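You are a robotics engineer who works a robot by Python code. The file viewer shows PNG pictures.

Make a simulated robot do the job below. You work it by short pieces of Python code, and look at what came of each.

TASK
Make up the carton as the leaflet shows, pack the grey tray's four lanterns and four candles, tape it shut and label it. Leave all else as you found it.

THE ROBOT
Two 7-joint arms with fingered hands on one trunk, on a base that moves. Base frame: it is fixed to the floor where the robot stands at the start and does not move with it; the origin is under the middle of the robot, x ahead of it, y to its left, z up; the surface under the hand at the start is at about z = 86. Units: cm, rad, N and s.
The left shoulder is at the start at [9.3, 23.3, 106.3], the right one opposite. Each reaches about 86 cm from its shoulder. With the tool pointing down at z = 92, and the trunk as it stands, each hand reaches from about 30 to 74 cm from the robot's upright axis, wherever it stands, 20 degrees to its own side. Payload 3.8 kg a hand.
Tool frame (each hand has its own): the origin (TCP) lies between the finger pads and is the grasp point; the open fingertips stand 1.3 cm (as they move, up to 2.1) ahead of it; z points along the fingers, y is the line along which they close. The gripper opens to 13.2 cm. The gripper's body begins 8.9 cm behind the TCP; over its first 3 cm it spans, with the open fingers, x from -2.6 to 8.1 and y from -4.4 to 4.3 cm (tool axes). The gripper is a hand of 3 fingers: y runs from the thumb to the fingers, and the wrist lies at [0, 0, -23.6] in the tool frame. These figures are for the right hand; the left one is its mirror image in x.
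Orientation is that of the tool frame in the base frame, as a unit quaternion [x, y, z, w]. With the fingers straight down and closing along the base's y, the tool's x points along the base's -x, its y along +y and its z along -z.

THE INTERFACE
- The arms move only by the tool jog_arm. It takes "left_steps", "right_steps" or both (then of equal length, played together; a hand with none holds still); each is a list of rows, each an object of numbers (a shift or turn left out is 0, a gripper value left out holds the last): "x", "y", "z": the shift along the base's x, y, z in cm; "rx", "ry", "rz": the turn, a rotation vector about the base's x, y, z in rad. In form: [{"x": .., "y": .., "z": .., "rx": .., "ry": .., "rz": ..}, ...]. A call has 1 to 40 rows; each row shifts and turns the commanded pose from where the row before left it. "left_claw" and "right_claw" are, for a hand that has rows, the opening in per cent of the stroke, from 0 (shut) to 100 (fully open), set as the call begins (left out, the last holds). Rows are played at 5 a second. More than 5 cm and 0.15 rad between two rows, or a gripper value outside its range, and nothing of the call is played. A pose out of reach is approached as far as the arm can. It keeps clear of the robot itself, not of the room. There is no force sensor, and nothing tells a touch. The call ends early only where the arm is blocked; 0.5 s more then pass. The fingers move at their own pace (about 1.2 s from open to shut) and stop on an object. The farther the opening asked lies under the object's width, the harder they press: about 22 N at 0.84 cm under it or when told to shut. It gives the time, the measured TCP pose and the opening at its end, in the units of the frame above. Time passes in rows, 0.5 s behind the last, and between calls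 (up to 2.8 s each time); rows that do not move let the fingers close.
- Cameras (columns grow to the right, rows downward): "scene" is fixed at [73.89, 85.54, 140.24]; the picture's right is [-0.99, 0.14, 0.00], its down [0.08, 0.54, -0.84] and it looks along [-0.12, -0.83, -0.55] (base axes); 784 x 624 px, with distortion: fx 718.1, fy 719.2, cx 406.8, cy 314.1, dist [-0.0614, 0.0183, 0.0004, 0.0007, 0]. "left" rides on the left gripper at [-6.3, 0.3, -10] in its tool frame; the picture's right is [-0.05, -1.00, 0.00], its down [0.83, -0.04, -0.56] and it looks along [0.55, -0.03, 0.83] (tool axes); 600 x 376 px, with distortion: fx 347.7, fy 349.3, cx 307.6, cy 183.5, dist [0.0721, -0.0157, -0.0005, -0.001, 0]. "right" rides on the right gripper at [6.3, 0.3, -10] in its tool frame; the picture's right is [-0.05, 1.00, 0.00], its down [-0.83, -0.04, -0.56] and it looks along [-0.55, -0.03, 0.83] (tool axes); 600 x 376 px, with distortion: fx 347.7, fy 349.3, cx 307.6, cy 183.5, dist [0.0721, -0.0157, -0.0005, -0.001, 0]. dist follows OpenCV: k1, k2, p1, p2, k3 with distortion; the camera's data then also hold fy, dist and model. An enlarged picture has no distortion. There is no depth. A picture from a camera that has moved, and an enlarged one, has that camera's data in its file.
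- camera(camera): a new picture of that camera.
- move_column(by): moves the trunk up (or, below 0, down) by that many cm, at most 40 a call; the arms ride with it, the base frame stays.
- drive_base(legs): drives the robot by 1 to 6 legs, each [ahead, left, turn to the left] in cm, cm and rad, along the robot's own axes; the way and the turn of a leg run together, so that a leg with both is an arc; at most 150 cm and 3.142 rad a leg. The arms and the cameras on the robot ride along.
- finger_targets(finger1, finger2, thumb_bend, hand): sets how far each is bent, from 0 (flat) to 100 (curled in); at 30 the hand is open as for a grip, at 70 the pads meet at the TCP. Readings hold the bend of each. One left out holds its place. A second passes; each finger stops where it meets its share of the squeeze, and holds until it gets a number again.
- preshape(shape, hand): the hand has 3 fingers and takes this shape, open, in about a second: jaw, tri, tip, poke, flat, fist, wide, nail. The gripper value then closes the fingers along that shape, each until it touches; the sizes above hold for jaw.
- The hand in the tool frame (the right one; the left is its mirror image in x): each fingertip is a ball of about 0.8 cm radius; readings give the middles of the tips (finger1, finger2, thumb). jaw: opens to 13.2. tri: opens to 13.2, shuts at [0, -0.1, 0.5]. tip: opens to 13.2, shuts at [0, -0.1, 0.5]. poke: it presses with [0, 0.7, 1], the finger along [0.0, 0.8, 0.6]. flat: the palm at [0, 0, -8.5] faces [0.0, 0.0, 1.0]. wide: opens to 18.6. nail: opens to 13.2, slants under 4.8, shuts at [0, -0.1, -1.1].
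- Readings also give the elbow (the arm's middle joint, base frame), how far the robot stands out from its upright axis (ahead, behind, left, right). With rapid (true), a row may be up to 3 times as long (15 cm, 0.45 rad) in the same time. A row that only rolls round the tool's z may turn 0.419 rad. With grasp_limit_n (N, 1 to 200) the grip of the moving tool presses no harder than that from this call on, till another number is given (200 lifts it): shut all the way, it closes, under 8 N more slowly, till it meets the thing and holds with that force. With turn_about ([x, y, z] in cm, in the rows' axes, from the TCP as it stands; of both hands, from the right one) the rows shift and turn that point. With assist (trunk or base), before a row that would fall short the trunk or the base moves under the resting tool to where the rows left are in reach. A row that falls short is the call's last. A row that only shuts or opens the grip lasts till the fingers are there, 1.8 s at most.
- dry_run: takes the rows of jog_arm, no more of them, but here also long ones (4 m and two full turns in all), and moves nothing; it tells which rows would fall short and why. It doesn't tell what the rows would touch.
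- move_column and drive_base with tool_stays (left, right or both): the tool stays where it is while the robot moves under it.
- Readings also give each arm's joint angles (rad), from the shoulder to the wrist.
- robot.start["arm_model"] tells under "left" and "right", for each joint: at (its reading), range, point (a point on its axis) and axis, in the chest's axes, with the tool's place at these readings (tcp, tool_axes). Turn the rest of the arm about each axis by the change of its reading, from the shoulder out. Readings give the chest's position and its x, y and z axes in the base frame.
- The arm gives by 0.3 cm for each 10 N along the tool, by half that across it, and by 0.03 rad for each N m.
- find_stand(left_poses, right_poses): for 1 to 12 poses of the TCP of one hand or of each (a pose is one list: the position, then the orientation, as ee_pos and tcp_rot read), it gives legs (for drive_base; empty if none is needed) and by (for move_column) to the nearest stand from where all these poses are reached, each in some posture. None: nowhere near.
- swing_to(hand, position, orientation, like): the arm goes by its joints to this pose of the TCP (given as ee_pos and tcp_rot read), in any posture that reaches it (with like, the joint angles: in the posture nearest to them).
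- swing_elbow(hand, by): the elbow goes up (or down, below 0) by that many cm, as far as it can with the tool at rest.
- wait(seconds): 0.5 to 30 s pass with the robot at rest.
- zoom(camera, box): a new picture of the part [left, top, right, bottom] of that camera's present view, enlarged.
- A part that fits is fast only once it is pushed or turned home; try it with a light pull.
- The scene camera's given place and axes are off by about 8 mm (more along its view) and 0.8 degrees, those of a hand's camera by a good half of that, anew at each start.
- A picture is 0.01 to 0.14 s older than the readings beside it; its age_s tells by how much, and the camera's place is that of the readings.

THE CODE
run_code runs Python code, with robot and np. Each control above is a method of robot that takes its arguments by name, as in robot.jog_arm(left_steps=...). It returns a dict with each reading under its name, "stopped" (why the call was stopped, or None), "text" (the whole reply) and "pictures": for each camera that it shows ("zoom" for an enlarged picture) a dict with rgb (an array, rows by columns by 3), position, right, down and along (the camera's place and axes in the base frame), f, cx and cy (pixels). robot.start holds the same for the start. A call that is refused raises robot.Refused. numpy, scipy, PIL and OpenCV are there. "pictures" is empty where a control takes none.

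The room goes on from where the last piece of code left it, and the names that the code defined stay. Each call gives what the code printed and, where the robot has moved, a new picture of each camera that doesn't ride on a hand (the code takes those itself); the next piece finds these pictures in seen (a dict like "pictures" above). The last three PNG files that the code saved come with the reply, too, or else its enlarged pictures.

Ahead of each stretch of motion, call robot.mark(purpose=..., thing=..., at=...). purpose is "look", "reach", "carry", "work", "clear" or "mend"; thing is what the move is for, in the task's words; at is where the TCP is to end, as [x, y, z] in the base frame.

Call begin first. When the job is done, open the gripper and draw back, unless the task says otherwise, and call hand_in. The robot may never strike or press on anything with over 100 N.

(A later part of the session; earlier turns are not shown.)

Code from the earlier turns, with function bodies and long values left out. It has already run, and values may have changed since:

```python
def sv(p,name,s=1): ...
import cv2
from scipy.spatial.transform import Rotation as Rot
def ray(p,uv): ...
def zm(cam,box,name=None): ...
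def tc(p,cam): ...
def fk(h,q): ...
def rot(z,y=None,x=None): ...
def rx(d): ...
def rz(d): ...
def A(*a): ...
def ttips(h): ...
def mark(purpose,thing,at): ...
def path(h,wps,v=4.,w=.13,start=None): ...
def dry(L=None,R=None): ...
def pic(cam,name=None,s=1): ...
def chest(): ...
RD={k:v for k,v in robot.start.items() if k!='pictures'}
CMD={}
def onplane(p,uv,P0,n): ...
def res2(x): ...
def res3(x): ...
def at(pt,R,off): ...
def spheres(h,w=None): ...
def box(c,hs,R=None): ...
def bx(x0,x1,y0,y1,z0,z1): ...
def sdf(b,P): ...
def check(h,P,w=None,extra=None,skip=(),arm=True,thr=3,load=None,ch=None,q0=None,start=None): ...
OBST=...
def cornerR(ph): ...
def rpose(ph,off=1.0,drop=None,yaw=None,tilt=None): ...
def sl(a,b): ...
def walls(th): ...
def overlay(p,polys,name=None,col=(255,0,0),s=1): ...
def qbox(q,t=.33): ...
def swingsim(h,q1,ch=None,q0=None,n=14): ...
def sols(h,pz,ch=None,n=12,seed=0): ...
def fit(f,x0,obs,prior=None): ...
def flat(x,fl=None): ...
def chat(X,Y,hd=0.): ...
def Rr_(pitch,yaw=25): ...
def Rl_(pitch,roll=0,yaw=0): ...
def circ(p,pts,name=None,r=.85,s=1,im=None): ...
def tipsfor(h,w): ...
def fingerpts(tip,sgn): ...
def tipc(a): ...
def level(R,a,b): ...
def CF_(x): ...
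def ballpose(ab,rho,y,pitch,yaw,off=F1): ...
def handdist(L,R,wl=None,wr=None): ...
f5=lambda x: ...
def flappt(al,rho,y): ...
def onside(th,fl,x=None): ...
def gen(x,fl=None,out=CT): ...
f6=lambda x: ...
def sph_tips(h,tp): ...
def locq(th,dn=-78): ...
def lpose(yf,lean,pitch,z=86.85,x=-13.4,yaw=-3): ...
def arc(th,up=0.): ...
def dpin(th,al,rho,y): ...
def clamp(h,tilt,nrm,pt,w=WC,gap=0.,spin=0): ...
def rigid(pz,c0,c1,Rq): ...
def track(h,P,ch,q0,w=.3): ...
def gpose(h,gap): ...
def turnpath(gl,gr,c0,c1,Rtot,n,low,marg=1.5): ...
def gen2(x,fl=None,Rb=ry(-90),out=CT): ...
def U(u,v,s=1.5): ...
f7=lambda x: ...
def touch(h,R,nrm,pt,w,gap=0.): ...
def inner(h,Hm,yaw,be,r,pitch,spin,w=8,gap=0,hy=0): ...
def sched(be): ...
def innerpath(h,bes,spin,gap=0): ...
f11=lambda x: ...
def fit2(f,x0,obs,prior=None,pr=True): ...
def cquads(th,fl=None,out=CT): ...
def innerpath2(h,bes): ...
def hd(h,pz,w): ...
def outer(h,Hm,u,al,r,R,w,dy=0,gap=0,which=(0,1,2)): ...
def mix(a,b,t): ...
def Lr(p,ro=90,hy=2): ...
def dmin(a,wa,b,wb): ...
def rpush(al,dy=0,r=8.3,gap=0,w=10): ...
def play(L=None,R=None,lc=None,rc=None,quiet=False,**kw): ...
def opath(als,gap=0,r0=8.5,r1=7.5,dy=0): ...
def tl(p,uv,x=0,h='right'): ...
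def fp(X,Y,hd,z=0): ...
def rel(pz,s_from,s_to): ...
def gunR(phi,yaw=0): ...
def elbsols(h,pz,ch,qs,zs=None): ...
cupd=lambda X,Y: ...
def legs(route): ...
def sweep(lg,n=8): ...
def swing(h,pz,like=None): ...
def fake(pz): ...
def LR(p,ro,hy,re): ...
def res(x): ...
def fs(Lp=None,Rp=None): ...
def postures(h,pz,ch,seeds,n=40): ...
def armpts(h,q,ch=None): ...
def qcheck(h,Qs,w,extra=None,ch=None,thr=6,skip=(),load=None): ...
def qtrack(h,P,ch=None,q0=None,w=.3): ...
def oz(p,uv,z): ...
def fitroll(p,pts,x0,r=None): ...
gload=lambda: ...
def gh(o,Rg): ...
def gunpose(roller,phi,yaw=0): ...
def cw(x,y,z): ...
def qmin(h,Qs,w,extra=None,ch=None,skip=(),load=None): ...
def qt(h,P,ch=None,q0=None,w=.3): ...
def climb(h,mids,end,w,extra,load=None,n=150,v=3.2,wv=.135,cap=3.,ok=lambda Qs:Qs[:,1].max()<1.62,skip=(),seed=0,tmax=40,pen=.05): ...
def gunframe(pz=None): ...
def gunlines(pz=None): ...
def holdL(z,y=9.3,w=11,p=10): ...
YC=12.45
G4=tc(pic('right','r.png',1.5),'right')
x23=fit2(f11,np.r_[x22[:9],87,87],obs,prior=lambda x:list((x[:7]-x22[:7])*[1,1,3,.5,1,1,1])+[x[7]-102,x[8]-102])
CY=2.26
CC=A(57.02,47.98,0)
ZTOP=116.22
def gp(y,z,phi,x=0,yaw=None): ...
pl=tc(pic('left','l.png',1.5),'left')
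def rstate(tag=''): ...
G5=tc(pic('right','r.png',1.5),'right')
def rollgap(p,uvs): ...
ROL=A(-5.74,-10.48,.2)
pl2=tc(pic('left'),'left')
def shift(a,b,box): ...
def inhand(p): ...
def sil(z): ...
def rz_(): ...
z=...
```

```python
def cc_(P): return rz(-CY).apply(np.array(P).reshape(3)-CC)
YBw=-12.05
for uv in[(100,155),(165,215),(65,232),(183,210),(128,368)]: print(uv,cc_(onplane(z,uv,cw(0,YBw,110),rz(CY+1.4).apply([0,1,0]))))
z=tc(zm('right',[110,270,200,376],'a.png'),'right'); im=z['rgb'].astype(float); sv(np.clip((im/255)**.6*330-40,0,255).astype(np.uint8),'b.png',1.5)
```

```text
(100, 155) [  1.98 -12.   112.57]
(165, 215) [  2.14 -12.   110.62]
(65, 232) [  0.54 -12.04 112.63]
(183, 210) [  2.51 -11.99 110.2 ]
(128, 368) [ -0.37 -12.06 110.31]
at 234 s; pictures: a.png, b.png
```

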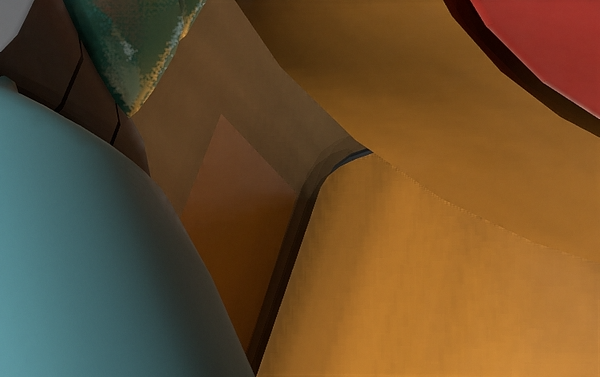

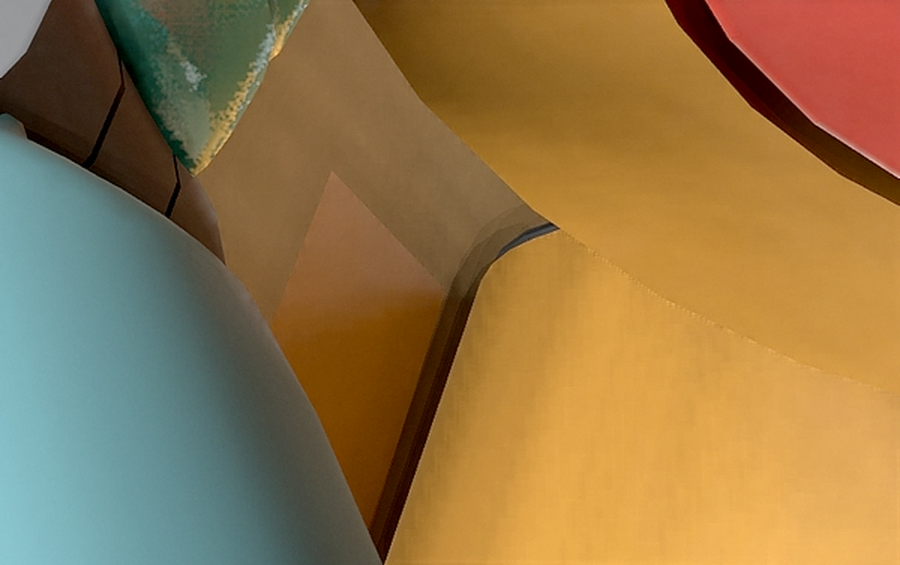

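```python
Wp=[(-12.75,110.7,112),(-12.75,112,112),(-12.75,113.3,112),(-12.75,114.5,111),(-12.75,115.4,110),(-12.6,116.1,107),(-12.2,116.75,102),(-11.6,117.1,97),(-10.8,117.15,93),(-9.6,117.15,90),(-8.3,117.15,88),(-7,117.15,87)]
R=[gp(*w_) for w_ in Wp]; t=dry(None,R); assert 'every row' in t
mark('work','tape along the bottom seam',R[-1][0])
play(None,R[:4],quiet=True); rstate('wall'); zm('right',[110,250,290,376],'a.png')
play(None,R[4:],quiet=True); rstate('top')
pl=tc(pic('left','l.png',1.5),'left'); zs_=tc(zm('scene',[290,60,470,200],'b.png'),'scene')
```

```text
every row is in reach
right fingertips at the last pose, as now bent (base frame): [[65.9, 6.1, 130.2], [65.7, 5.7, 127.8], [70.0, 16.4, 126.8]]
wall roller(carton) [ -0.13 -13.17 114.49] err [-0.11 -0.43 -0.01] rerr [-0.92  0.13  0.06] w 9.73 | left err [-0.03  0.08  0.53]
top roller(carton) [ -0.18  -6.99 117.49] err [-0.18  0.    0.34] rerr [ 0.61 -0.58  0.04] w 9.67 | left err [-0.14  0.23  0.37]
at 237 s; pictures: scene, a.png, l.png, b.png
```

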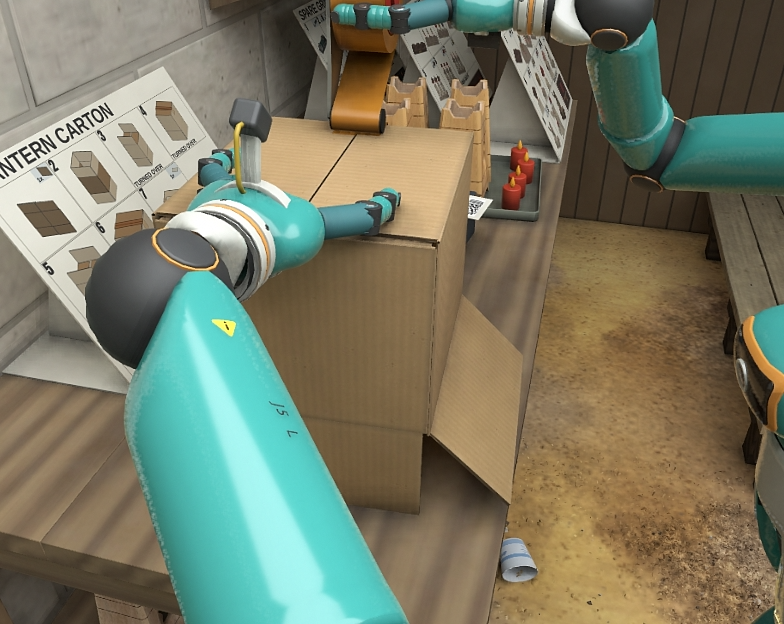

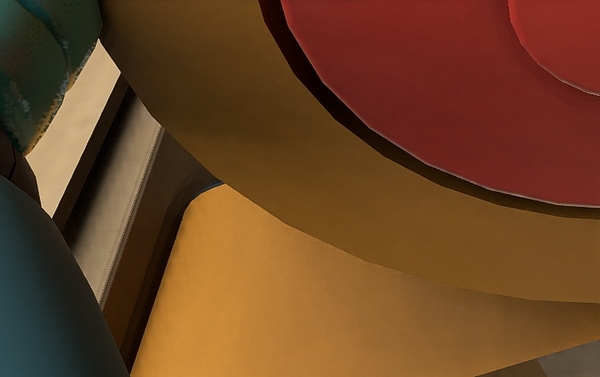

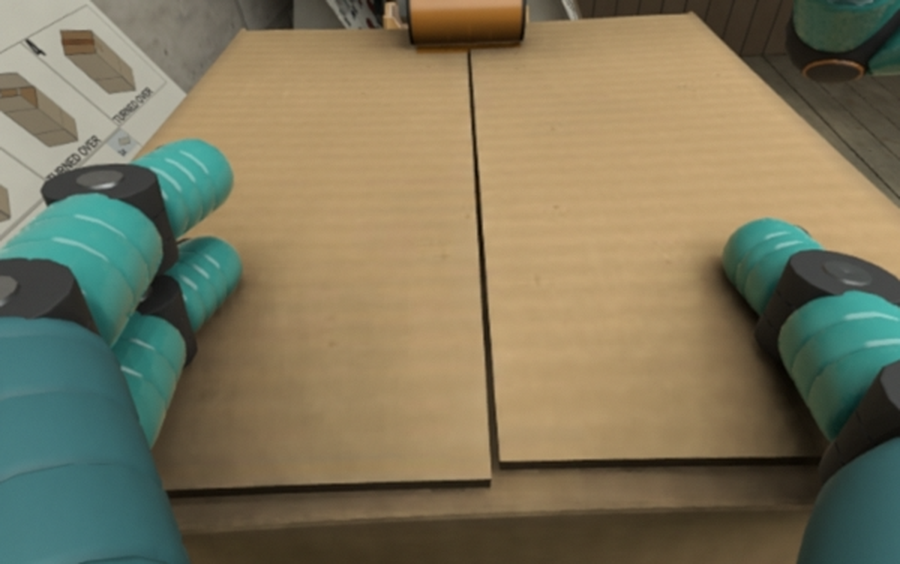

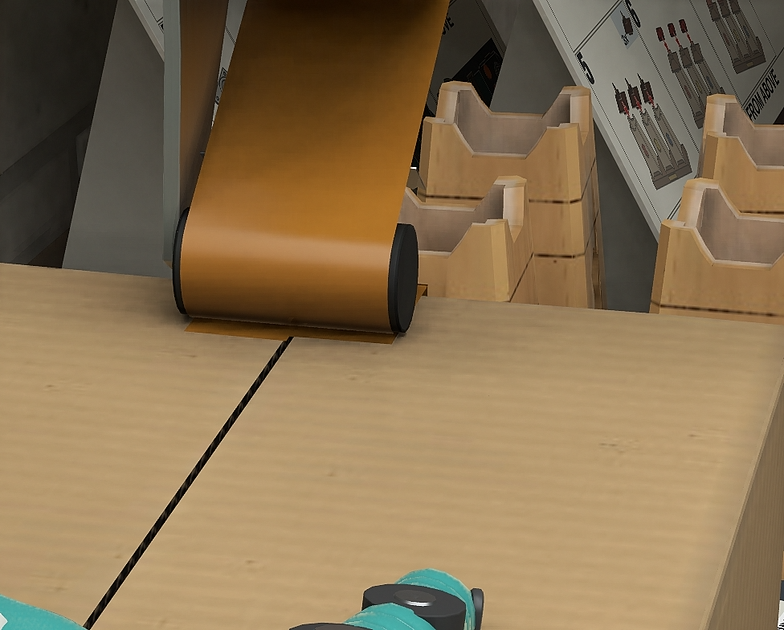

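```python
ps=tc(seen['scene'],'scene')
obs=[(pl,'Af',2,U(491,479)),(pl,'Df',2,U(498,461)),(pl,'Af',0,U(243,29)),(pl,'Df',0,U(692,12)),(pl,'Af',(1,2),U(170,491)),(pl,'Df',(1,2),U(815,457)),(pl,'C',(2,3),U(185,533)),(pl,'C',(2,3),U(815,510)),(pl,'Af',(2,3),U(468,52)),(ps,'Df',1,(438,239)),(ps,'Df',0,(473,131)),(ps,'Af',0,(271,117)),(ps,'C',2,(435,247)),(ps,'C',1,(426,432)),(ps,'Cn',2,(419,514)),(ps,'Dn',2,(510,503))]
x24=fit2(f11,np.r_[x23[:9],89,89],obs,prior=lambda x:[(x[2]-106.2)*3,x[4]*.5,(x[5]+1)*.5,x[7]-102,x[8]-102])
Qc=f11(np.r_[x24[:9],90,90]); print(Qc['Af'],Qc['Df']); print(rz(-CY).apply(ttips('left')-CC)); z=rz_(); print(sil(z))
```

```text
fit [ 57.03  50.13 106.18   2.92  -0.07  -1.    88.54 102.   102.    90.07  92.21] res [-0.8  0.2 -1.5  0.1  1.   0.1 -0.8  0.6 -0.2  0.3 -0.3 -0.2  0.1  0.2 -1.5  1.1 -0.3 -3.5 -1.6  0.9  0.9  0.8  0.4  0.5  0.7 -0.7 -0.1 -0.1 -0.   0.   0.
  0. ]
[[ 68.52  39.23 116.42]
 [ 67.32  62.76 116.37]
 [ 56.27  62.19 116.18]
 [ 57.47  38.66 116.23]] [[ 46.39  37.53 116.04]
 [ 45.19  61.06 115.99]
 [ 56.23  61.62 116.18]
 [ 57.43  38.1  116.23]]
[[  5.84   9.28 119.14]
 [  6.31   9.63 116.83]
 [ -6.78   9.59 116.73]]
[(132, 350), (171, 230)]
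at 237 s; pictures: a.png
```

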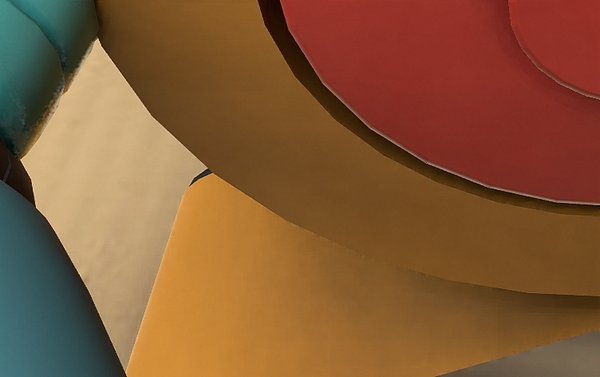

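```python
CY=2.92; CC=A(56.85,50.14,0); ZTOP=116.2
o,Rg=gunframe(CMD['right']); print(cc_(o+Rg.apply(ROL)))
R=[gp(y,117.1,87,x=.1,yaw=CY) for y in(-8.5,-7.5,-6.3,-5)]
mark('work','tape along the bottom seam',R[-1][0])
play(None,R,quiet=True); rstate('top')
p2=tc(pic('left','l.png',1.5),'left'); print('near edge',shift(pl,p2,(220,280,440,360)),shift(pl,p2,(0,10,110,100)))
zs_=tc(zm('scene',[290,60,470,200],'b.png'),'scene')
```

```text
[ -0.02  -9.17 117.15]
top roller(carton) [ -0.06  -4.98 117.58] err [-0.16  0.01  0.48] rerr [ 0.69 -0.56  0.26] w 9.65 | left err [-0.17  0.18  0.38]
near edge [-0.25  1.94] [-1.37  0.73]
at 239 s; pictures: scene, l.png, b.png
```

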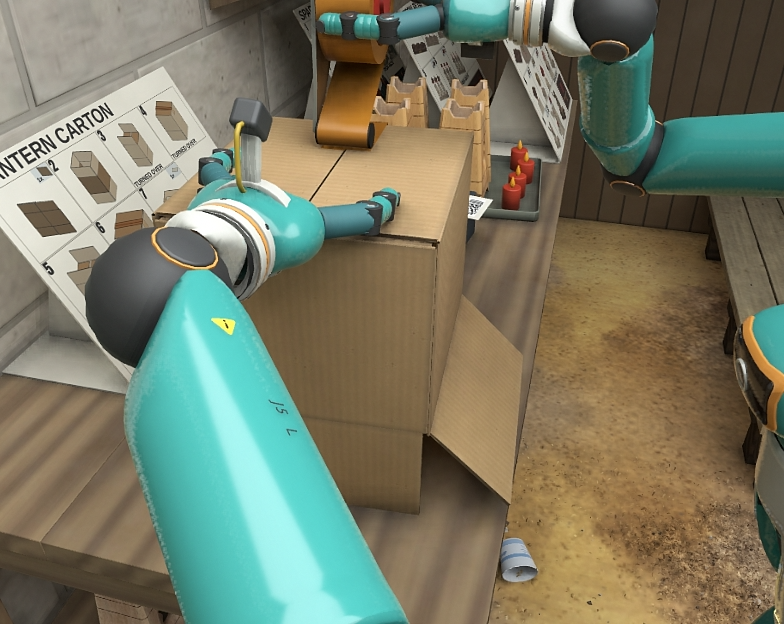

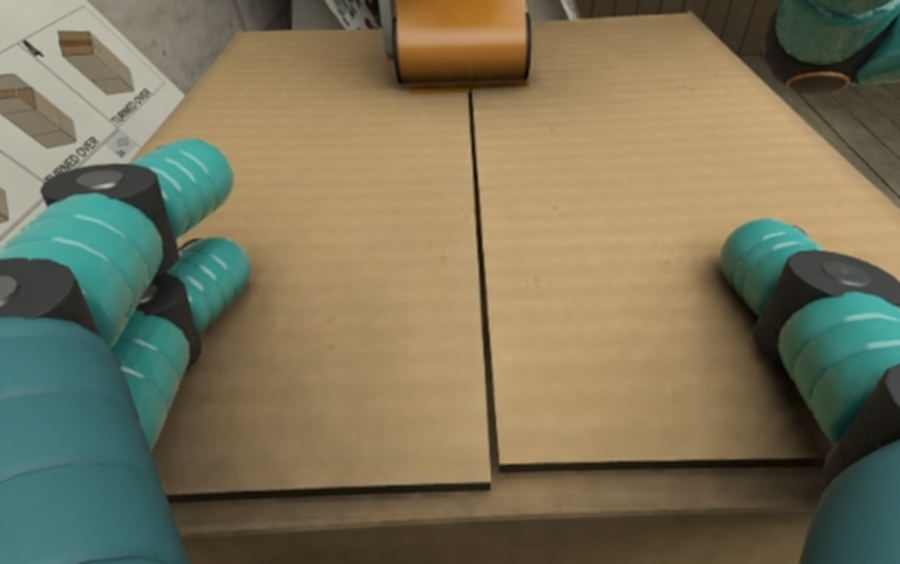

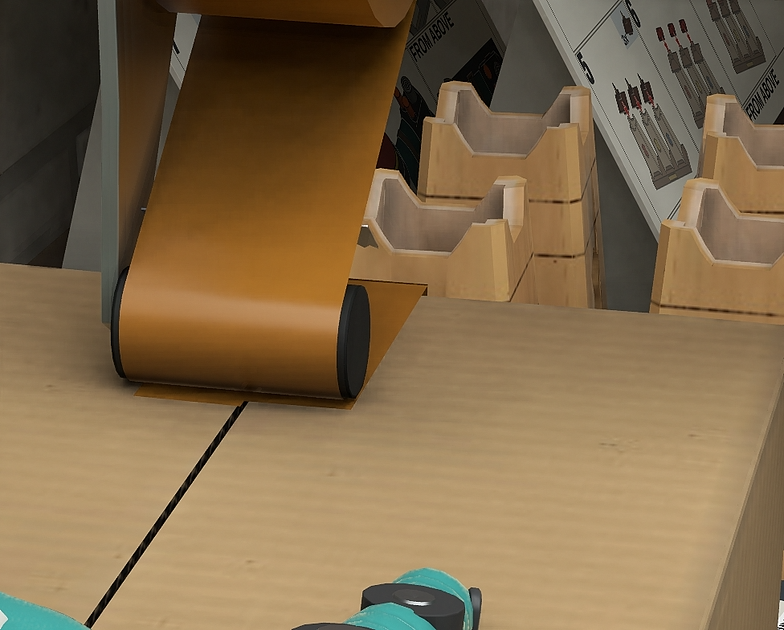

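```python
R=[gp(y,117.15,87,x=.1,yaw=CY) for y in np.arange(-3.5,7.1,1.5)]; t=dry(None,R); assert 'every row' in t
mark('work','tape along the bottom seam',R[-1][0])
play(None,R); rstate('top')
pl=tc(pic('left','l.png',1.5),'left'); zs_=tc(zm('scene',[220,40,470,240],'b.png'),'scene')
```

```text
every row is in reach
right fingertips at the last pose, as now bent (base frame): [[71.3, 21.4, 130.2], [71.1, 20.9, 127.8], [75.4, 31.7, 126.7]]
t 240.9 stopped None stand [ 2.77 61.81  0.  ]
right [ 57.41  52.04 128.32] err [-0.19  0.02  0.34] rerr [ 0.66 -0.43 -0.07] w 9.64 q [ 1.22  0.57 -0.53  2.21 -0.07 -1.69  2.27] elb [ 34.6   28.59 109.33]
top roller(carton) [  0.     7.15 117.54] err [-0.11  0.15  0.39] rerr [ 0.66 -0.43 -0.07] w 9.64 | left err [-0.12  0.11  0.4 ]
at 241 s; pictures: scene, l.png, b.png
```

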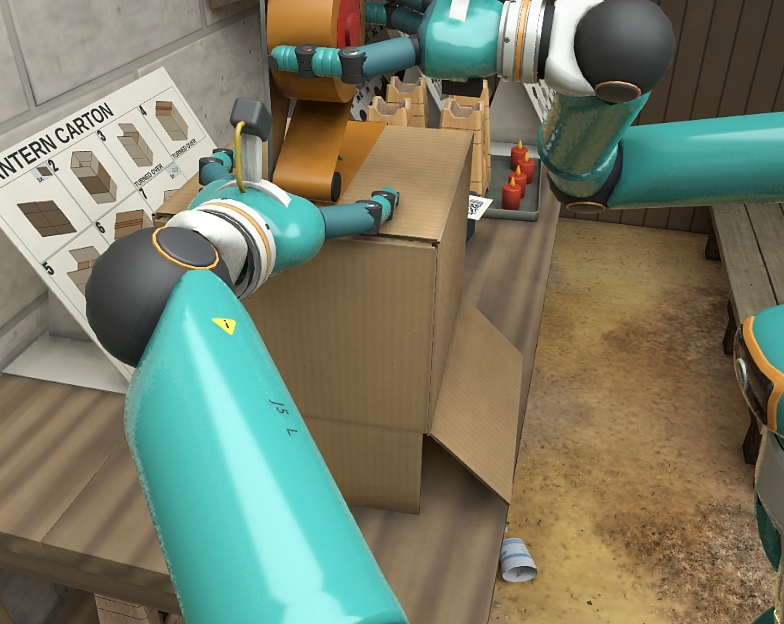

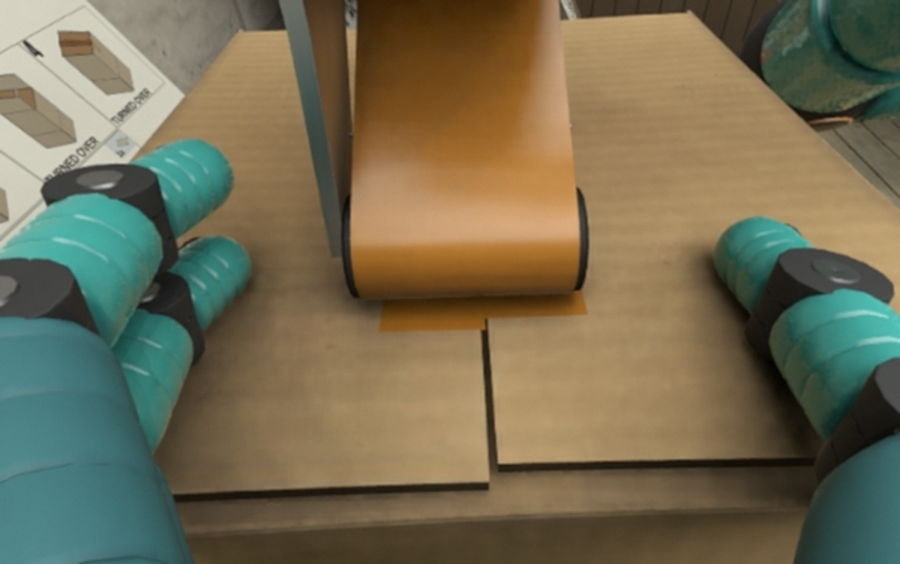

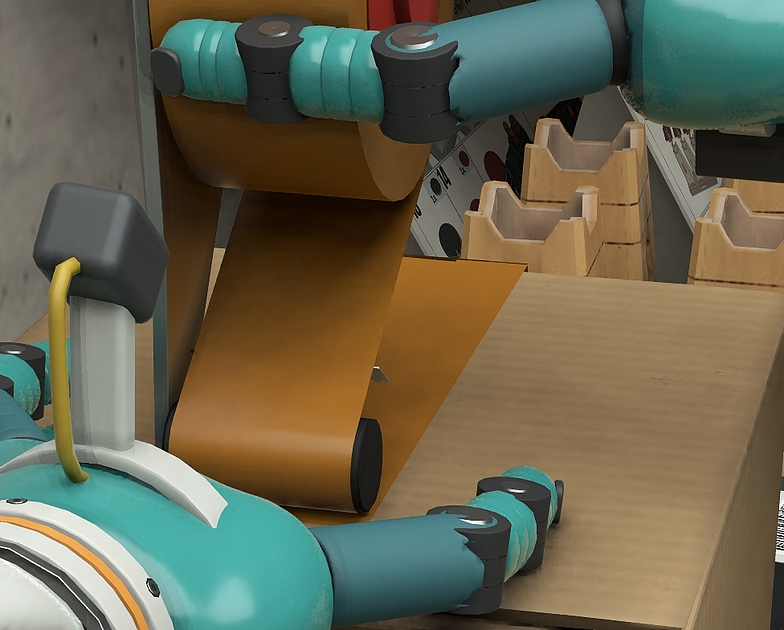

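```python
Qc=f11(np.r_[x24[:9],90,90]); exC={k:qbox(v) for k,v in Qc.items()}
dn=Qc['Dn']; e_=(dn[1]-dn[0]); e_/=np.linalg.norm(e_); f_=dn[2]-dn[1]; f_/=np.linalg.norm(f_); n_=np.cross(e_,f_); n_*=np.sign(n_[2]); print(dn,e_,f_,n_)
zdir=-e_*np.cos(np.radians(8))+f_*np.sin(np.radians(8)); Rp=rot(zdir,y=-n_)
pin=(dn[1]-e_*3.+f_*6.-n_*.165,Rp); print(pin[0],Rp.apply([-1,0,0]))
pL0,RL0=CMD['left']
L1=path('left',[(pL0+A(0,.5,1.5),None,1.),(pL0+A(-1,9,2),None,3),(A(47,71,106),mix(RL0,Rp,.6),4),(pin[0]-zdir*7,Rp,3.5)],w=.13); L2=path('left',[pin],v=2,start=L1[-1])
Ql=qtrack('left',L1+L2); qcheck('left',Ql[3:],6,exC,thr=3)
def wallrun(zend=110.0,ov=.3,phis=(87,75,55,35,15,0,-5)):
    yw=YC+1.24-ov; zt=117.2
    return [(8.7,zt,84),(10.2,zt,78),(11.3,zt,71),(11.9,zt,64),(12.3,zt-.1,57),(12.7,zt-.3,50),(13.05,zt-.6,43),(yw-.05,zt-1.1,36),(yw,zt-1.7,29),(yw,zt-2.5,22),(yw,zt-3.4,15),(yw,zt-4.3,9),(yw,zt-5.2,5),(yw,zt-6.2,3),(yw,zend,3)]
R=[gp(*w_,x=0,yaw=CY+.7) for w_ in wallrun()]
Qr=qtrack('right',R); qcheck('right',Qr,10,exC,thr=3)
def aadist(ql,qr,wl=4,wr=10,load=None):
    c,Rc=chest(); o=[]
    for h,q,w in(('left',ql,wl),('right',qr,wr)):
        S,r=spheres(h,w)
        if h=='right' and load is not None: S=np.r_[S,load[0]];r=np.r_[r,load[1]]
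        X,rr=armpts(h,q); p,R,_,_=fk(h,q); o.append((np.r_[X,c+(Rc@(p+(R@S.T).T).T).T],np.r_[rr,r]))
    return round(float((np.linalg.norm(o[0][0][:,None]-o[1][0],axis=2)-o[0][1][:,None]-o[1][1]).min()),1)
print([aadist(Ql[-1],q,load=gload()) for q in Qr]); print([aadist(q,np.array(RD['right_joint angles']),load=gload()) for q in Ql])
t=dry(L1+L2+[L2[-1]]*len(R),[CMD['right']]*len(L1+L2)+R)
```

```text
[[46.49 37.5  96.54]
 [45.29 61.03 96.49]
 [37.62 60.62 88.54]
 [38.82 37.09 88.58]] [-0.05  1.   -0.  ] [-0.69 -0.04 -0.72] [-0.72 -0.04  0.69]
[41.4  57.81 92.07] [ 0.69 -0.1   0.71]
left ik 0.00 q [ 0.78  0.79 -1.02  1.7  -0.56  0.63 -2.49] elb z 100.5 115.8 end [ 24.21 104.17 100.49]
{'table': (0.7, 15, 29), 'Af': (1.3, 0, 25), 'C': (1.8, 0, 25), 'Cn': (-1.0, 14, 19), 'Cf': (1.6, 0, 25), 'Dn': (2.7, 13, 33), 'Df': (2.0, 0, 33)}
right ik 0.00 q [ 1.63  0.27 -1.35  1.76 -0.13 -1.76  1.54] elb z 110.1 118.7 end [ 37.11  42.86 117.16]
{}
[19.7, 19.1, 18.7, 18.5, 18.3, 18.0, 17.6, 17.1, 16.5, 15.8, 15.0, 14.2, 13.4, 12.5, 11.6]
[-1.0, -1.0, 1.2, 4.0, 6.8, 7.3, 8.7, 10.6, 13.1, 16.0, 17.4, 19.3, 21.3, 22.3, 23.7, 22.8, 22.0, 21.2, 20.6]
every row is in reach
left fingertips at the last pose, as now bent (base frame): [[64.9, 35.6, 88.5], [63.5, 36.4, 86.7], [55.6, 39.1, 96.4]]
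right fingertips at the last pose, as now bent (base frame): [[80.5, 48.6, 121.7], [79.7, 46.3, 121.9], [80.3, 46.3, 110.2]]
at 241 s; pictures: scene
```

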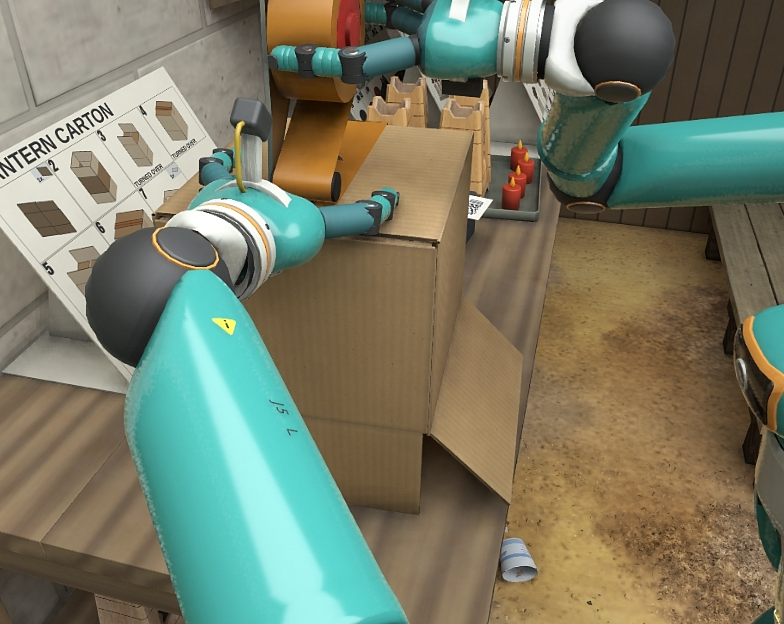

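```python
def pinD(dep,r,pit,dr): 
    zd=-e_*np.cos(np.radians(pit))+f_*np.sin(np.radians(pit)); return (dn[1]-e_*dep+f_*r-n_*.165,Rot.from_rotvec(zd*np.radians(dr))*rot(zd,y=-n_)),zd
def real(h,w):
    S,r=spheres(h,w); S=S.copy()
    for k,sg in((0,1),(8,1),(16,-1)):
        y2=sg*(5.3+.12*w); dy=y2-S[k+4,1]; S[k+4,1]+=dy; S[k+3,1]+=dy*.6; S[k+5,1]+=dy*.66; S[k+6,1]+=dy*.33; S[k+2,1]+=dy*.25
    return S,r
best=[]
for dep in(1.3,1.8,2.3):
  for r in(6,6.8,7.6):
    for pit in(-8,0,8):
      for dr in(-15,0,15):
        pz,zd=pinD(dep,r,pit,dr); S,rr=real('left',3); X=pz[0]+pz[1].apply(S)
        best.append((round(min((sdf(b,X)-rr).min() for b in(OBST['table'],exC['Cn'],exC['C'],exC['D'])),2),dep,r,pit,dr))
best.sort(reverse=True); print([tuple(map(float,b)) for b in best[:12]])
```

```text
[(-0.02, 1.8, 6.8, -8.0, 15.0), (-0.07, 1.3, 6.8, 8.0, 0.0), (-0.09, 1.8, 7.6, 0.0, 15.0), (-0.09, 1.3, 7.6, 0.0, 15.0), (-0.1, 1.3, 6.8, -8.0, 15.0), (-0.13, 1.8, 6.0, 8.0, -15.0), (-0.13, 1.3, 6.0, 8.0, -15.0), (-0.15, 2.3, 7.6, 0.0, 15.0), (-0.18, 1.3, 7.6, 8.0, 15.0), (-0.21, 2.3, 6.0, 8.0, -15.0), (-0.24, 1.3, 6.8, 0.0, 15.0), (-0.33, 2.3, 6.8, -8.0, 15.0)]
at 241 s; pictures: none, as the robot has not moved
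```

```python
def pinD(dep,r,yaw,pit,dr): 
    zd=(rz(CY+yaw)*rx(pit)).apply([0,-1,0]); y=-n_+zd*(n_@zd); y/=np.linalg.norm(y); R_=Rot.from_rotvec(zd*np.radians(dr))*rot(zd,y=y)
    return at(dn[1]-e_*dep+f_*r-n_*.165,R_,[0,0,.5]),zd
best=[]
for dep in(2.,2.8):
  for r in(5,6,7):
    for yaw in(10,20,30):
     for pit in(0,8,16):
      for dr in(-12,0,12):
        pz,zd=pinD(dep,r,yaw,pit,dr); S,rr=real('left',3); X=pz[0]+pz[1].apply(S); off=np.degrees(np.arccos(-pz[1].apply([0,1,0])@n_))
        if off<22: best.append((round(min((sdf(b,X)-rr).min() for b in(OBST['table'],exC['Cn'],exC['C'],exC['D'])),2),dep,r,yaw,pit,dr,round(off)))
best.sort(reverse=True); print([tuple(map(float,b)) for b in best[:12]])
```

```text
[(0.77, 2.0, 6.0, 20.0, 8.0, 0.0, 20.0), (0.75, 2.0, 7.0, 10.0, 16.0, 0.0, 18.0), (0.72, 2.8, 7.0, 10.0, 16.0, 0.0, 18.0), (0.63, 2.8, 6.0, 20.0, 8.0, 0.0, 20.0), (0.61, 2.0, 6.0, 10.0, 16.0, -12.0, 22.0), (0.57, 2.8, 5.0, 30.0, 0.0, 0.0, 21.0), (0.57, 2.0, 5.0, 30.0, 0.0, 0.0, 21.0), (0.55, 2.8, 6.0, 10.0, 16.0, -12.0, 22.0), (0.49, 2.8, 7.0, 10.0, 16.0, -12.0, 22.0), (0.49, 2.0, 7.0, 10.0, 16.0, -12.0, 22.0), (0.41, 2.8, 7.0, 10.0, 8.0, 12.0, 17.0), (0.37, 2.8, 7.0, 10.0, 16.0, 12.0, 22.0)]
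at 241 s; pictures: none, as the robot has not moved
```

```python
pin,zd=pinD(2.8,6.3,17,9,0); Rp=pin[1]; prep=(pin[0]+e_*6.5,Rp)
L1=path('left',[(pL0+A(0,.5,1.2),None,1.3),(pL0+A(-.5,9,1.7),None,3),(A(47,71,106),mix(RL0,Rp,.6),4),prep+(3.5,)],w=.13)
Ql=qtrack('left',L1); qcheck('left',Ql[3:],6,exC,thr=3); t=dry(L1); assert 'every row' in t
mark('reach','carton lower flap',pin[0])
play(L1[:4],None,quiet=True); play(L1[4:],None,20); rstate()
pl=tc(pic('left'),'left'); _=overlay(pl,[Qc['Dn'],Qc['Cn']],'l.png',s=1.5)
```

```text
left ik 0.00 q [ 0.56  1.04 -0.98  2.08 -0.56  0.15 -2.51] elb z 102.5 115.7 end [ 16.87 111.29 102.54]
{'table': (0.9, 10, 27)}
every row is in reach
left fingertips at the last pose, as now bent (base frame): [[67.5, 44.7, 88.4], [65.9, 44.9, 86.6], [57.4, 44.0, 96.1]]
t 245.9 stopped None stand [ 2.77 61.81  0.  ]
left [40.71 64.79 91.87] err [ 0.03 -0.17 -0.04] rerr [-0.   -0.44 -0.13] w 3.57 q [ 0.57  1.04 -0.99  2.07 -0.47  0.15 -2.6 ] elb [ 17.1  111.61 102.65]
 roller(carton) [ -0.09   7.14 117.57] err [-0.2   0.13  0.42] rerr [ 1.   -0.41  0.26] w 9.6 | left err [ 0.03 -0.17 -0.04]
at 246 s; pictures: scene, l.png
```

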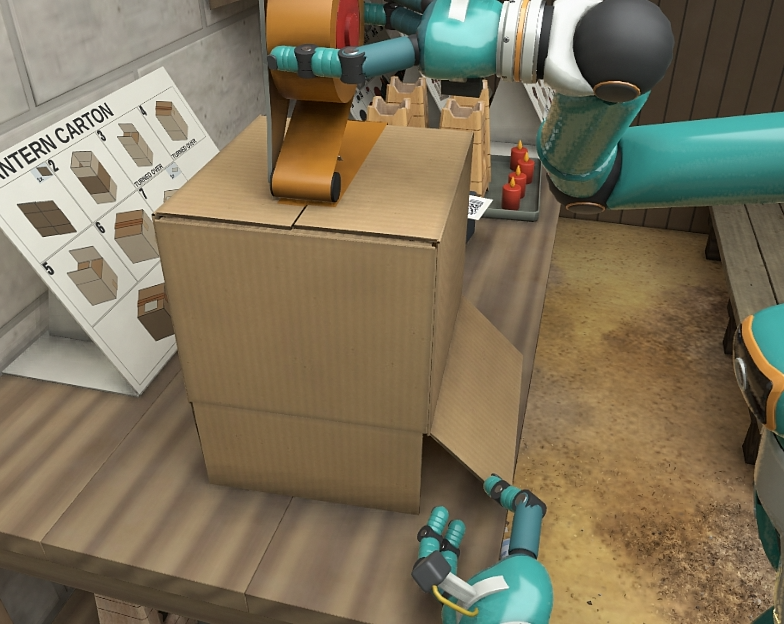

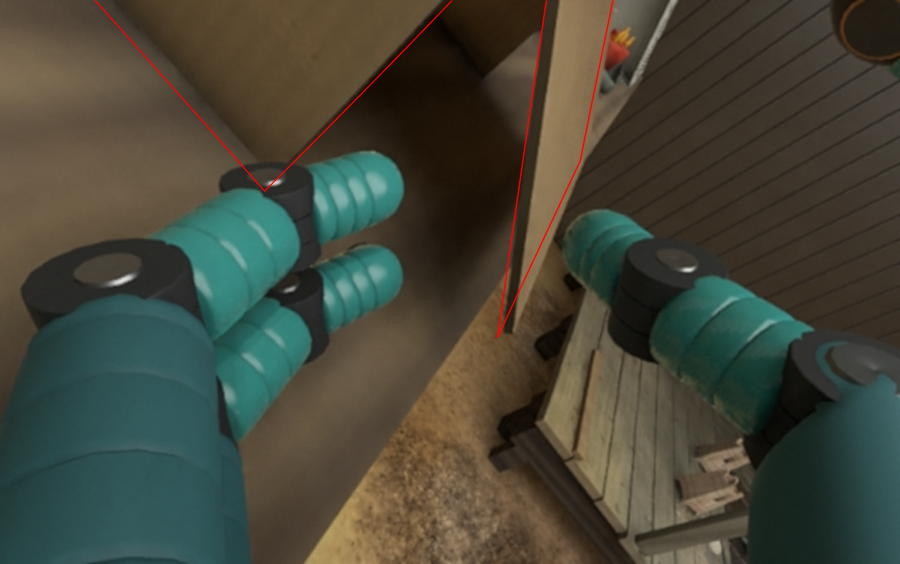

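```python
pin=(pin[0]+n_*.3,Rp)
L2=path('left',[pin],v=2.2)
mark('reach','carton lower flap',pin[0])
play(L2,None,quiet=True); play([pin],None,0); print(RD['left_bend'],RD['left_fingertips']); rstate()
pl=tc(pic('left'),'left'); _=overlay(pl,[Qc['Dn'],Qc['Cn']],'l.png',s=1.5)
ps=tc(pic('scene'),'scene'); _=overlay(ps,[Qc[k] for k in('Af','Df','C','Cn','Dn')]+gunlines(),'s.png',s=1.5)
```

```text
t 248.7 stopped None stand [ 2.78 61.8   0.  ]
left [40.84 58.22 92.2 ] err [ 0.04 -0.24  0.06] rerr [-0.14 -0.21 -0.22] w 0.01 q [ 0.74  0.91 -1.17  2.06 -0.5  -0.04 -2.55] elb [ 22.43 107.72 101.89]
[70.0, 70.0, 70.0] [[-1.19, 0.82, 0.59], [1.19, 0.72, 0.44], [0.1, -0.83, 0.39]]
 roller(carton) [ -0.09   7.1  117.55] err [-0.2   0.09  0.4 ] rerr [ 0.9  -0.36  0.16] w 9.6 | left err [ 0.04 -0.24  0.06]
at 249 s; pictures: scene, l.png, s.png
```

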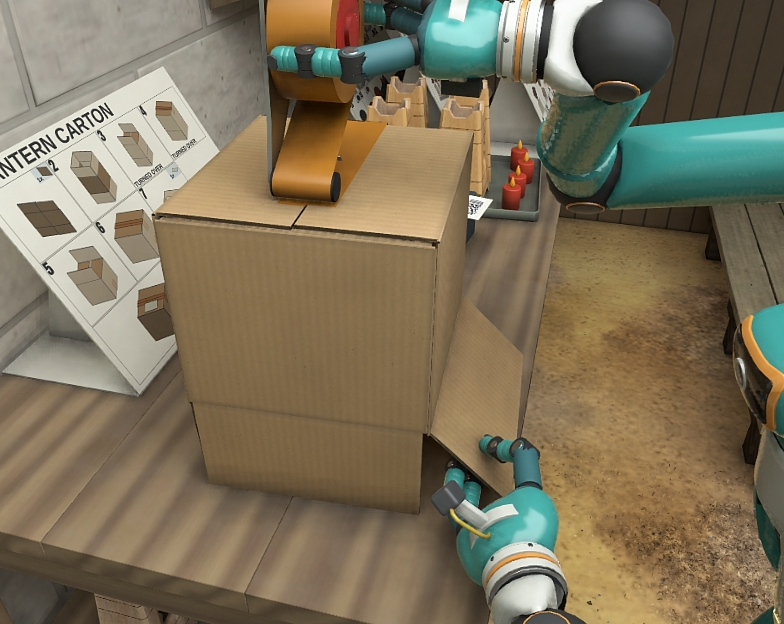

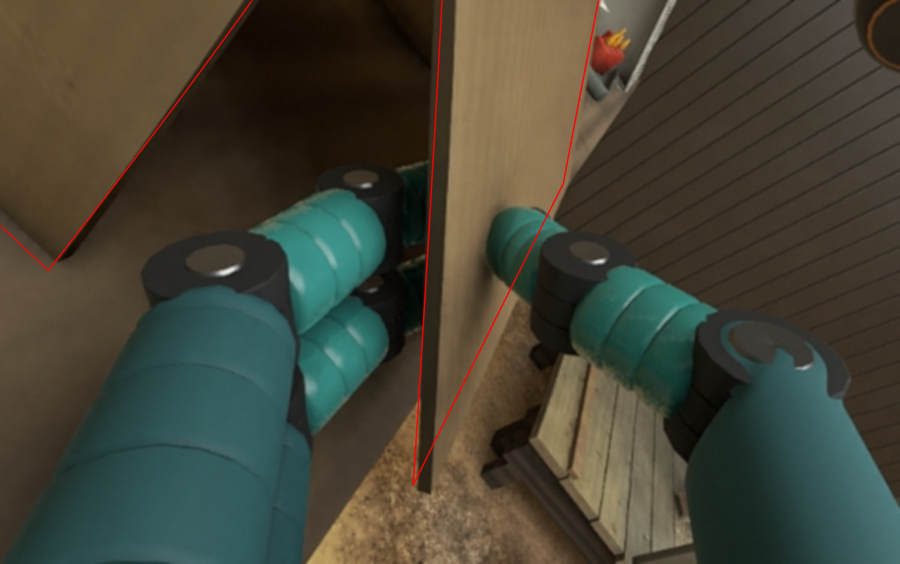

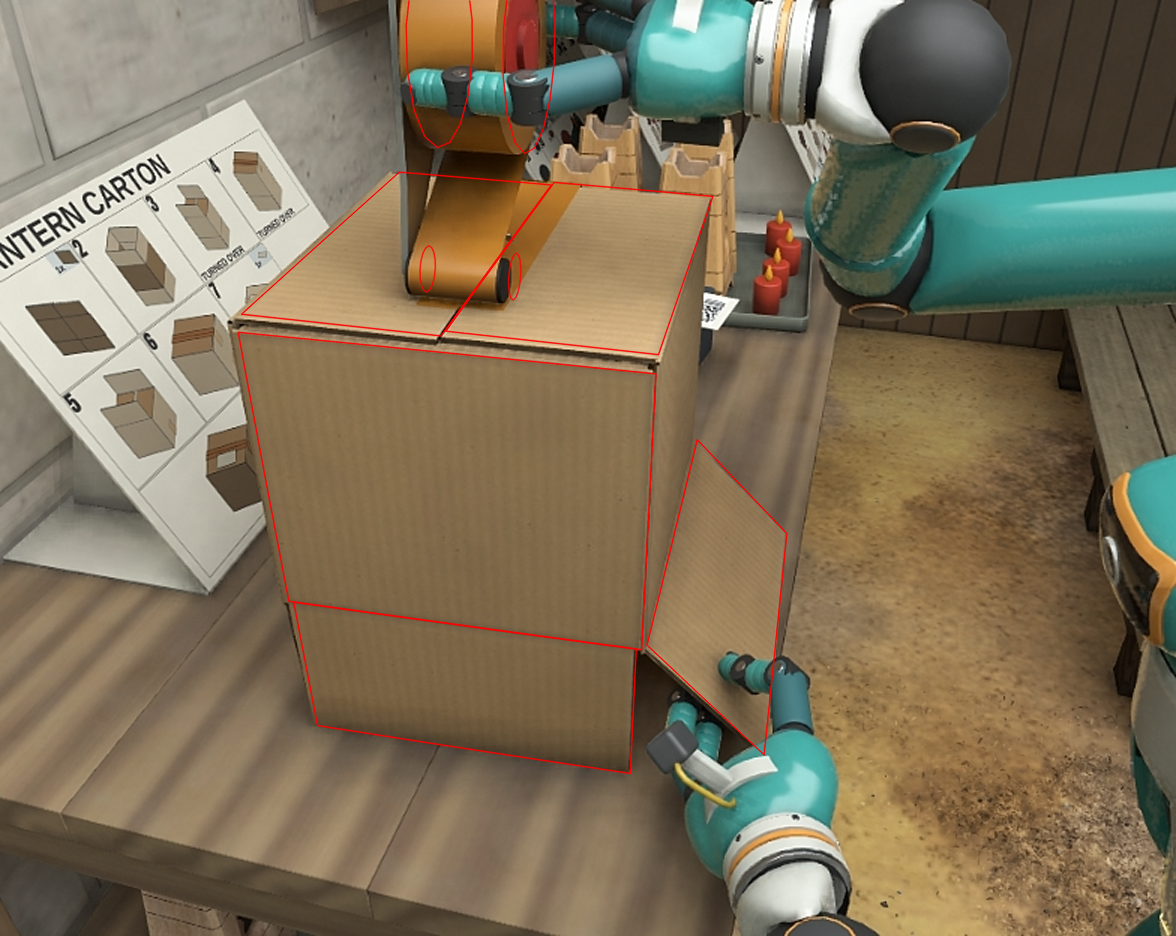

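```python
print([cc_(v) for v in Qc['C']])
Wp=[(8.5,117.2,84),(9.9,117.2,78),(11.1,117.2,71),(12.,117.2,64),(12.55,117.08,57),(12.98,116.78,50),(13.27,116.3,43),(13.38,115.7,36),(13.35,115.,29),(13.3,114.2,22)]
R=[gp(*w_,x=-.2,yaw=CY+.7) for w_ in Wp]; t=dry(None,R); assert 'every row' in t
mark('work','tape over the left edge',R[-1][0])
play(None,R); rstate()
zs_=tc(zm('scene',[150,60,470,320],'b.png'),'scene'); z=rz_(); print(sil(z))
```

```text
[array([11.42, 12.68, 97.05]), array([-10.76,  12.11,  96.67]), array([-11.09,  12.15, 115.25]), array([ 11.1 ,  12.72, 115.63])]
every row is in reach
right fingertips at the last pose, as now bent (base frame): [[78.9, 44.4, 129.0], [78.2, 42.1, 128.6], [79.9, 45.7, 117.6]]
t 251.2 stopped None stand [ 2.77 61.81  0.  ]
right [ 56.17  71.02 123.63] err [-0.07 -0.06  0.18] rerr [-0.1  -0.39 -0.23] w 9.6 q [ 1.66  0.34 -1.17  1.85 -0.08 -1.79  1.69] elb [ 37.67  40.67 119.53]
 roller(carton) [ -0.24  13.23 114.39] err [-0.03 -0.07  0.19] rerr [-0.1  -0.39 -0.23] w 9.6 | left err [ 0.02 -0.09  0.02]
[(118, 350), (168, 230)]
at 251 s; pictures: scene, b.png, a.png
```

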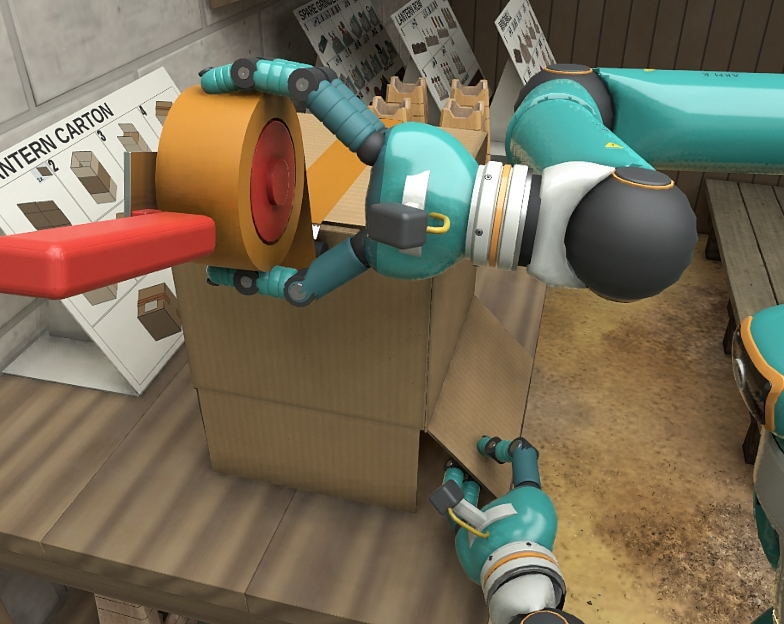

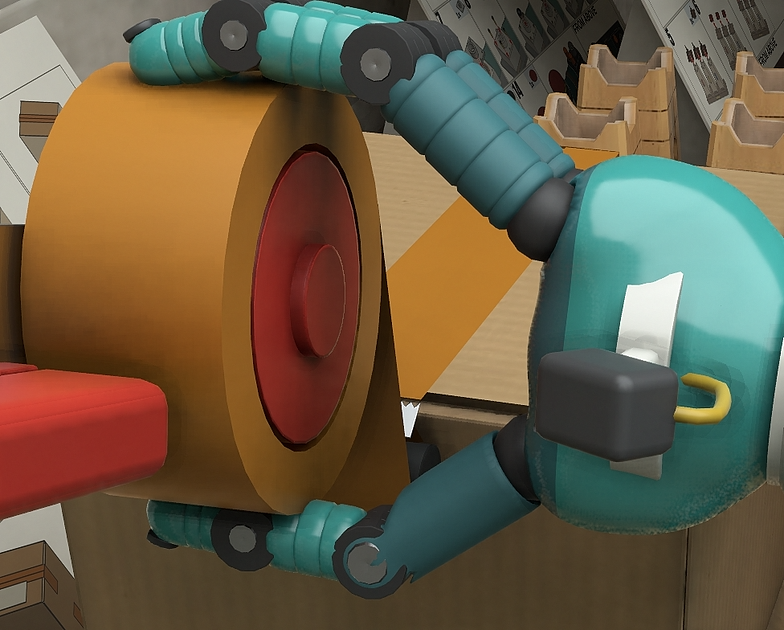

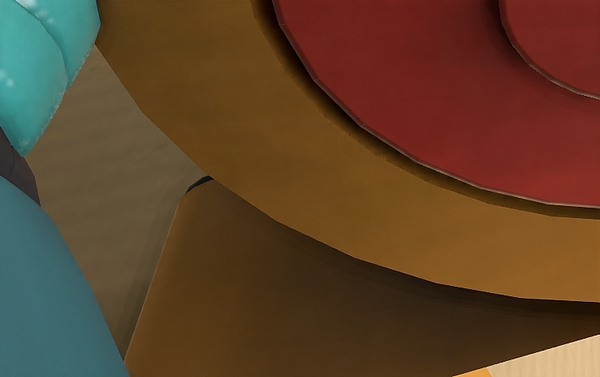

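```python
ps=tc(pic('scene'),'scene'); pl=tc(pic('left'),'left'); z3=tc(zm('scene',[170,360,550,540],'a.png'),'scene')
_=overlay(pl,[Qc['Dn'],Qc['Cn']],'l.png',s=1.5)
```

```text
at 251 s; pictures: a.png, l.png
```

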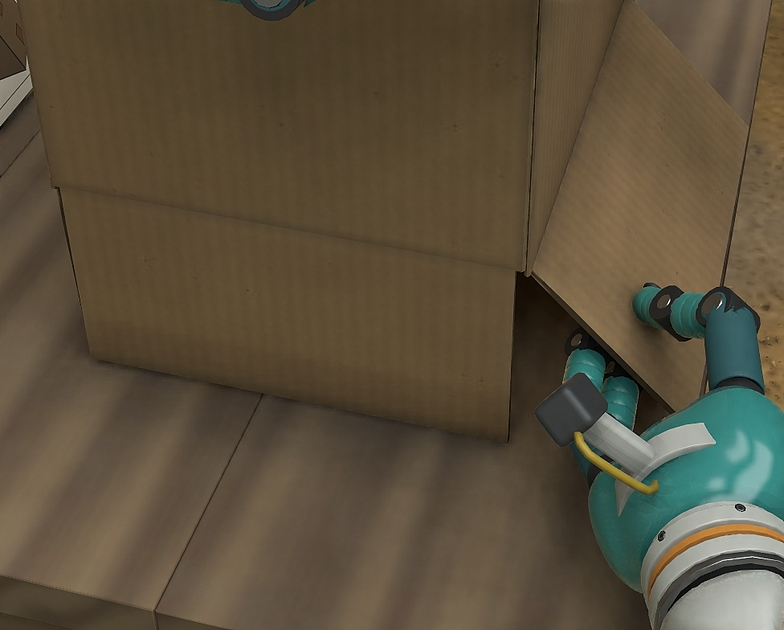

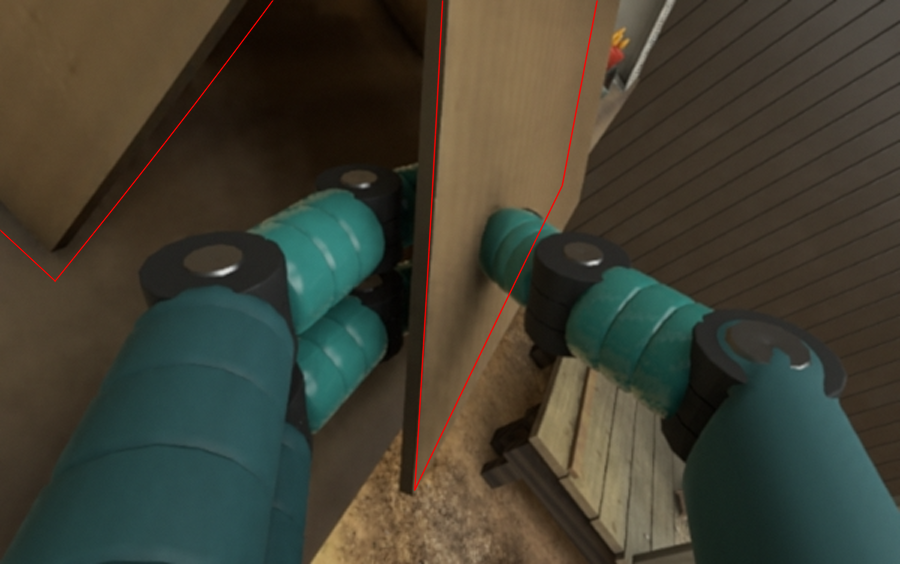

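```python
obs=[(z3,'Cn',3,(98,360)),(z3,'Cn',2,(508,442)),(z3,'C',0,(53,186)),(z3,'C',1,(524,271)),(z3,'Dn',3,(749,125)),(z3,'Dn',1,(533,272)),(ps,'Dn',0,(475,295)),(pl,'Cn',2,U(52,249)),(zs_,'Df',(1,2),(425,392)),(zs_,'Df',(1,2),(525,406)),(zs_,'C',(1,2),(684,600))]
x25=fit2(f11,np.r_[x24[:9],90,90],obs,prior=lambda x:[(x[2]-106.2)*3,x[4]*.5,(x[5]+1)*.5,(x[6]-88.5)*2,x[7]-102,x[8]-102,x[9]-90,x[10]-90])
Qc=f11(x25); print([cc_(v) for v in Qc['C']],cc_(Qc['Af'][2]),cc_(Qc['Df'][2]))
```

```text
fit [ 56.61  49.17 106.08  -0.87  -0.24  -1.19  88.45 102.   102.    90.    90.26] res [-1.3 -1.   0.2 -0.   1.3  0.9 -0.1  0.9 -0.1  0.4 -0.3 -1.1 -0.  -1.  -0.   1.9  0.2  0.1 -0.2 -0.4 -0.1 -0.1 -0.1  0.   0.   0.   0.3]
[array([11.8 , 10.96, 96.97]), array([-10.38,  11.83,  96.51]), array([-10.76,  11.93, 115.09]), array([ 11.42,  11.06, 115.55])] [  0.33  11.15 116.06] [  0.23  10.55 116.01]
at 251 s; pictures: none, as the robot has not moved
```

```python
Wp=[(12.85,114.,17),(12.65,113.3,12),(12.55,112.4,7),(12.45,111.4,4),(12.4,110.4,2)]
R=[gp(*w_,x=-.1,yaw=CY+.7-1.0*(i+1)*.7) for i,w_ in enumerate(Wp)]; t=dry(None,R); assert 'every row' in t
mark('work','tape down the left wall',R[-1][0])
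play(None,R); rstate()
zs_=tc(zm('scene',[190,150,430,342],'b.png'),'scene'); z=rz_(); print(sil(z))
```

```text
every row is in reach
right fingertips at the last pose, as now bent (base frame): [[80.8, 47.6, 121.8], [79.9, 45.4, 122.1], [80.4, 45.2, 110.5]]
t 252.5 stopped None stand [ 2.77 61.81  0.  ]
right [ 56.79  72.91 116.55] err [-0.06  0.04  0.07] rerr [0.03 0.05 0.27] w 9.6 q [ 1.66  0.26 -1.37  1.74 -0.1  -1.81  1.54] elb [ 37.07  43.34 118.06]
 roller(carton) [ -0.11  12.44 110.46] err [-0.01  0.04  0.06] rerr [0.03 0.05 0.27] w 9.6 | left err [-0.   -0.12 -0.03]
[(118, 350), (170, 230)]
at 252 s; pictures: scene, b.png, a.png
```

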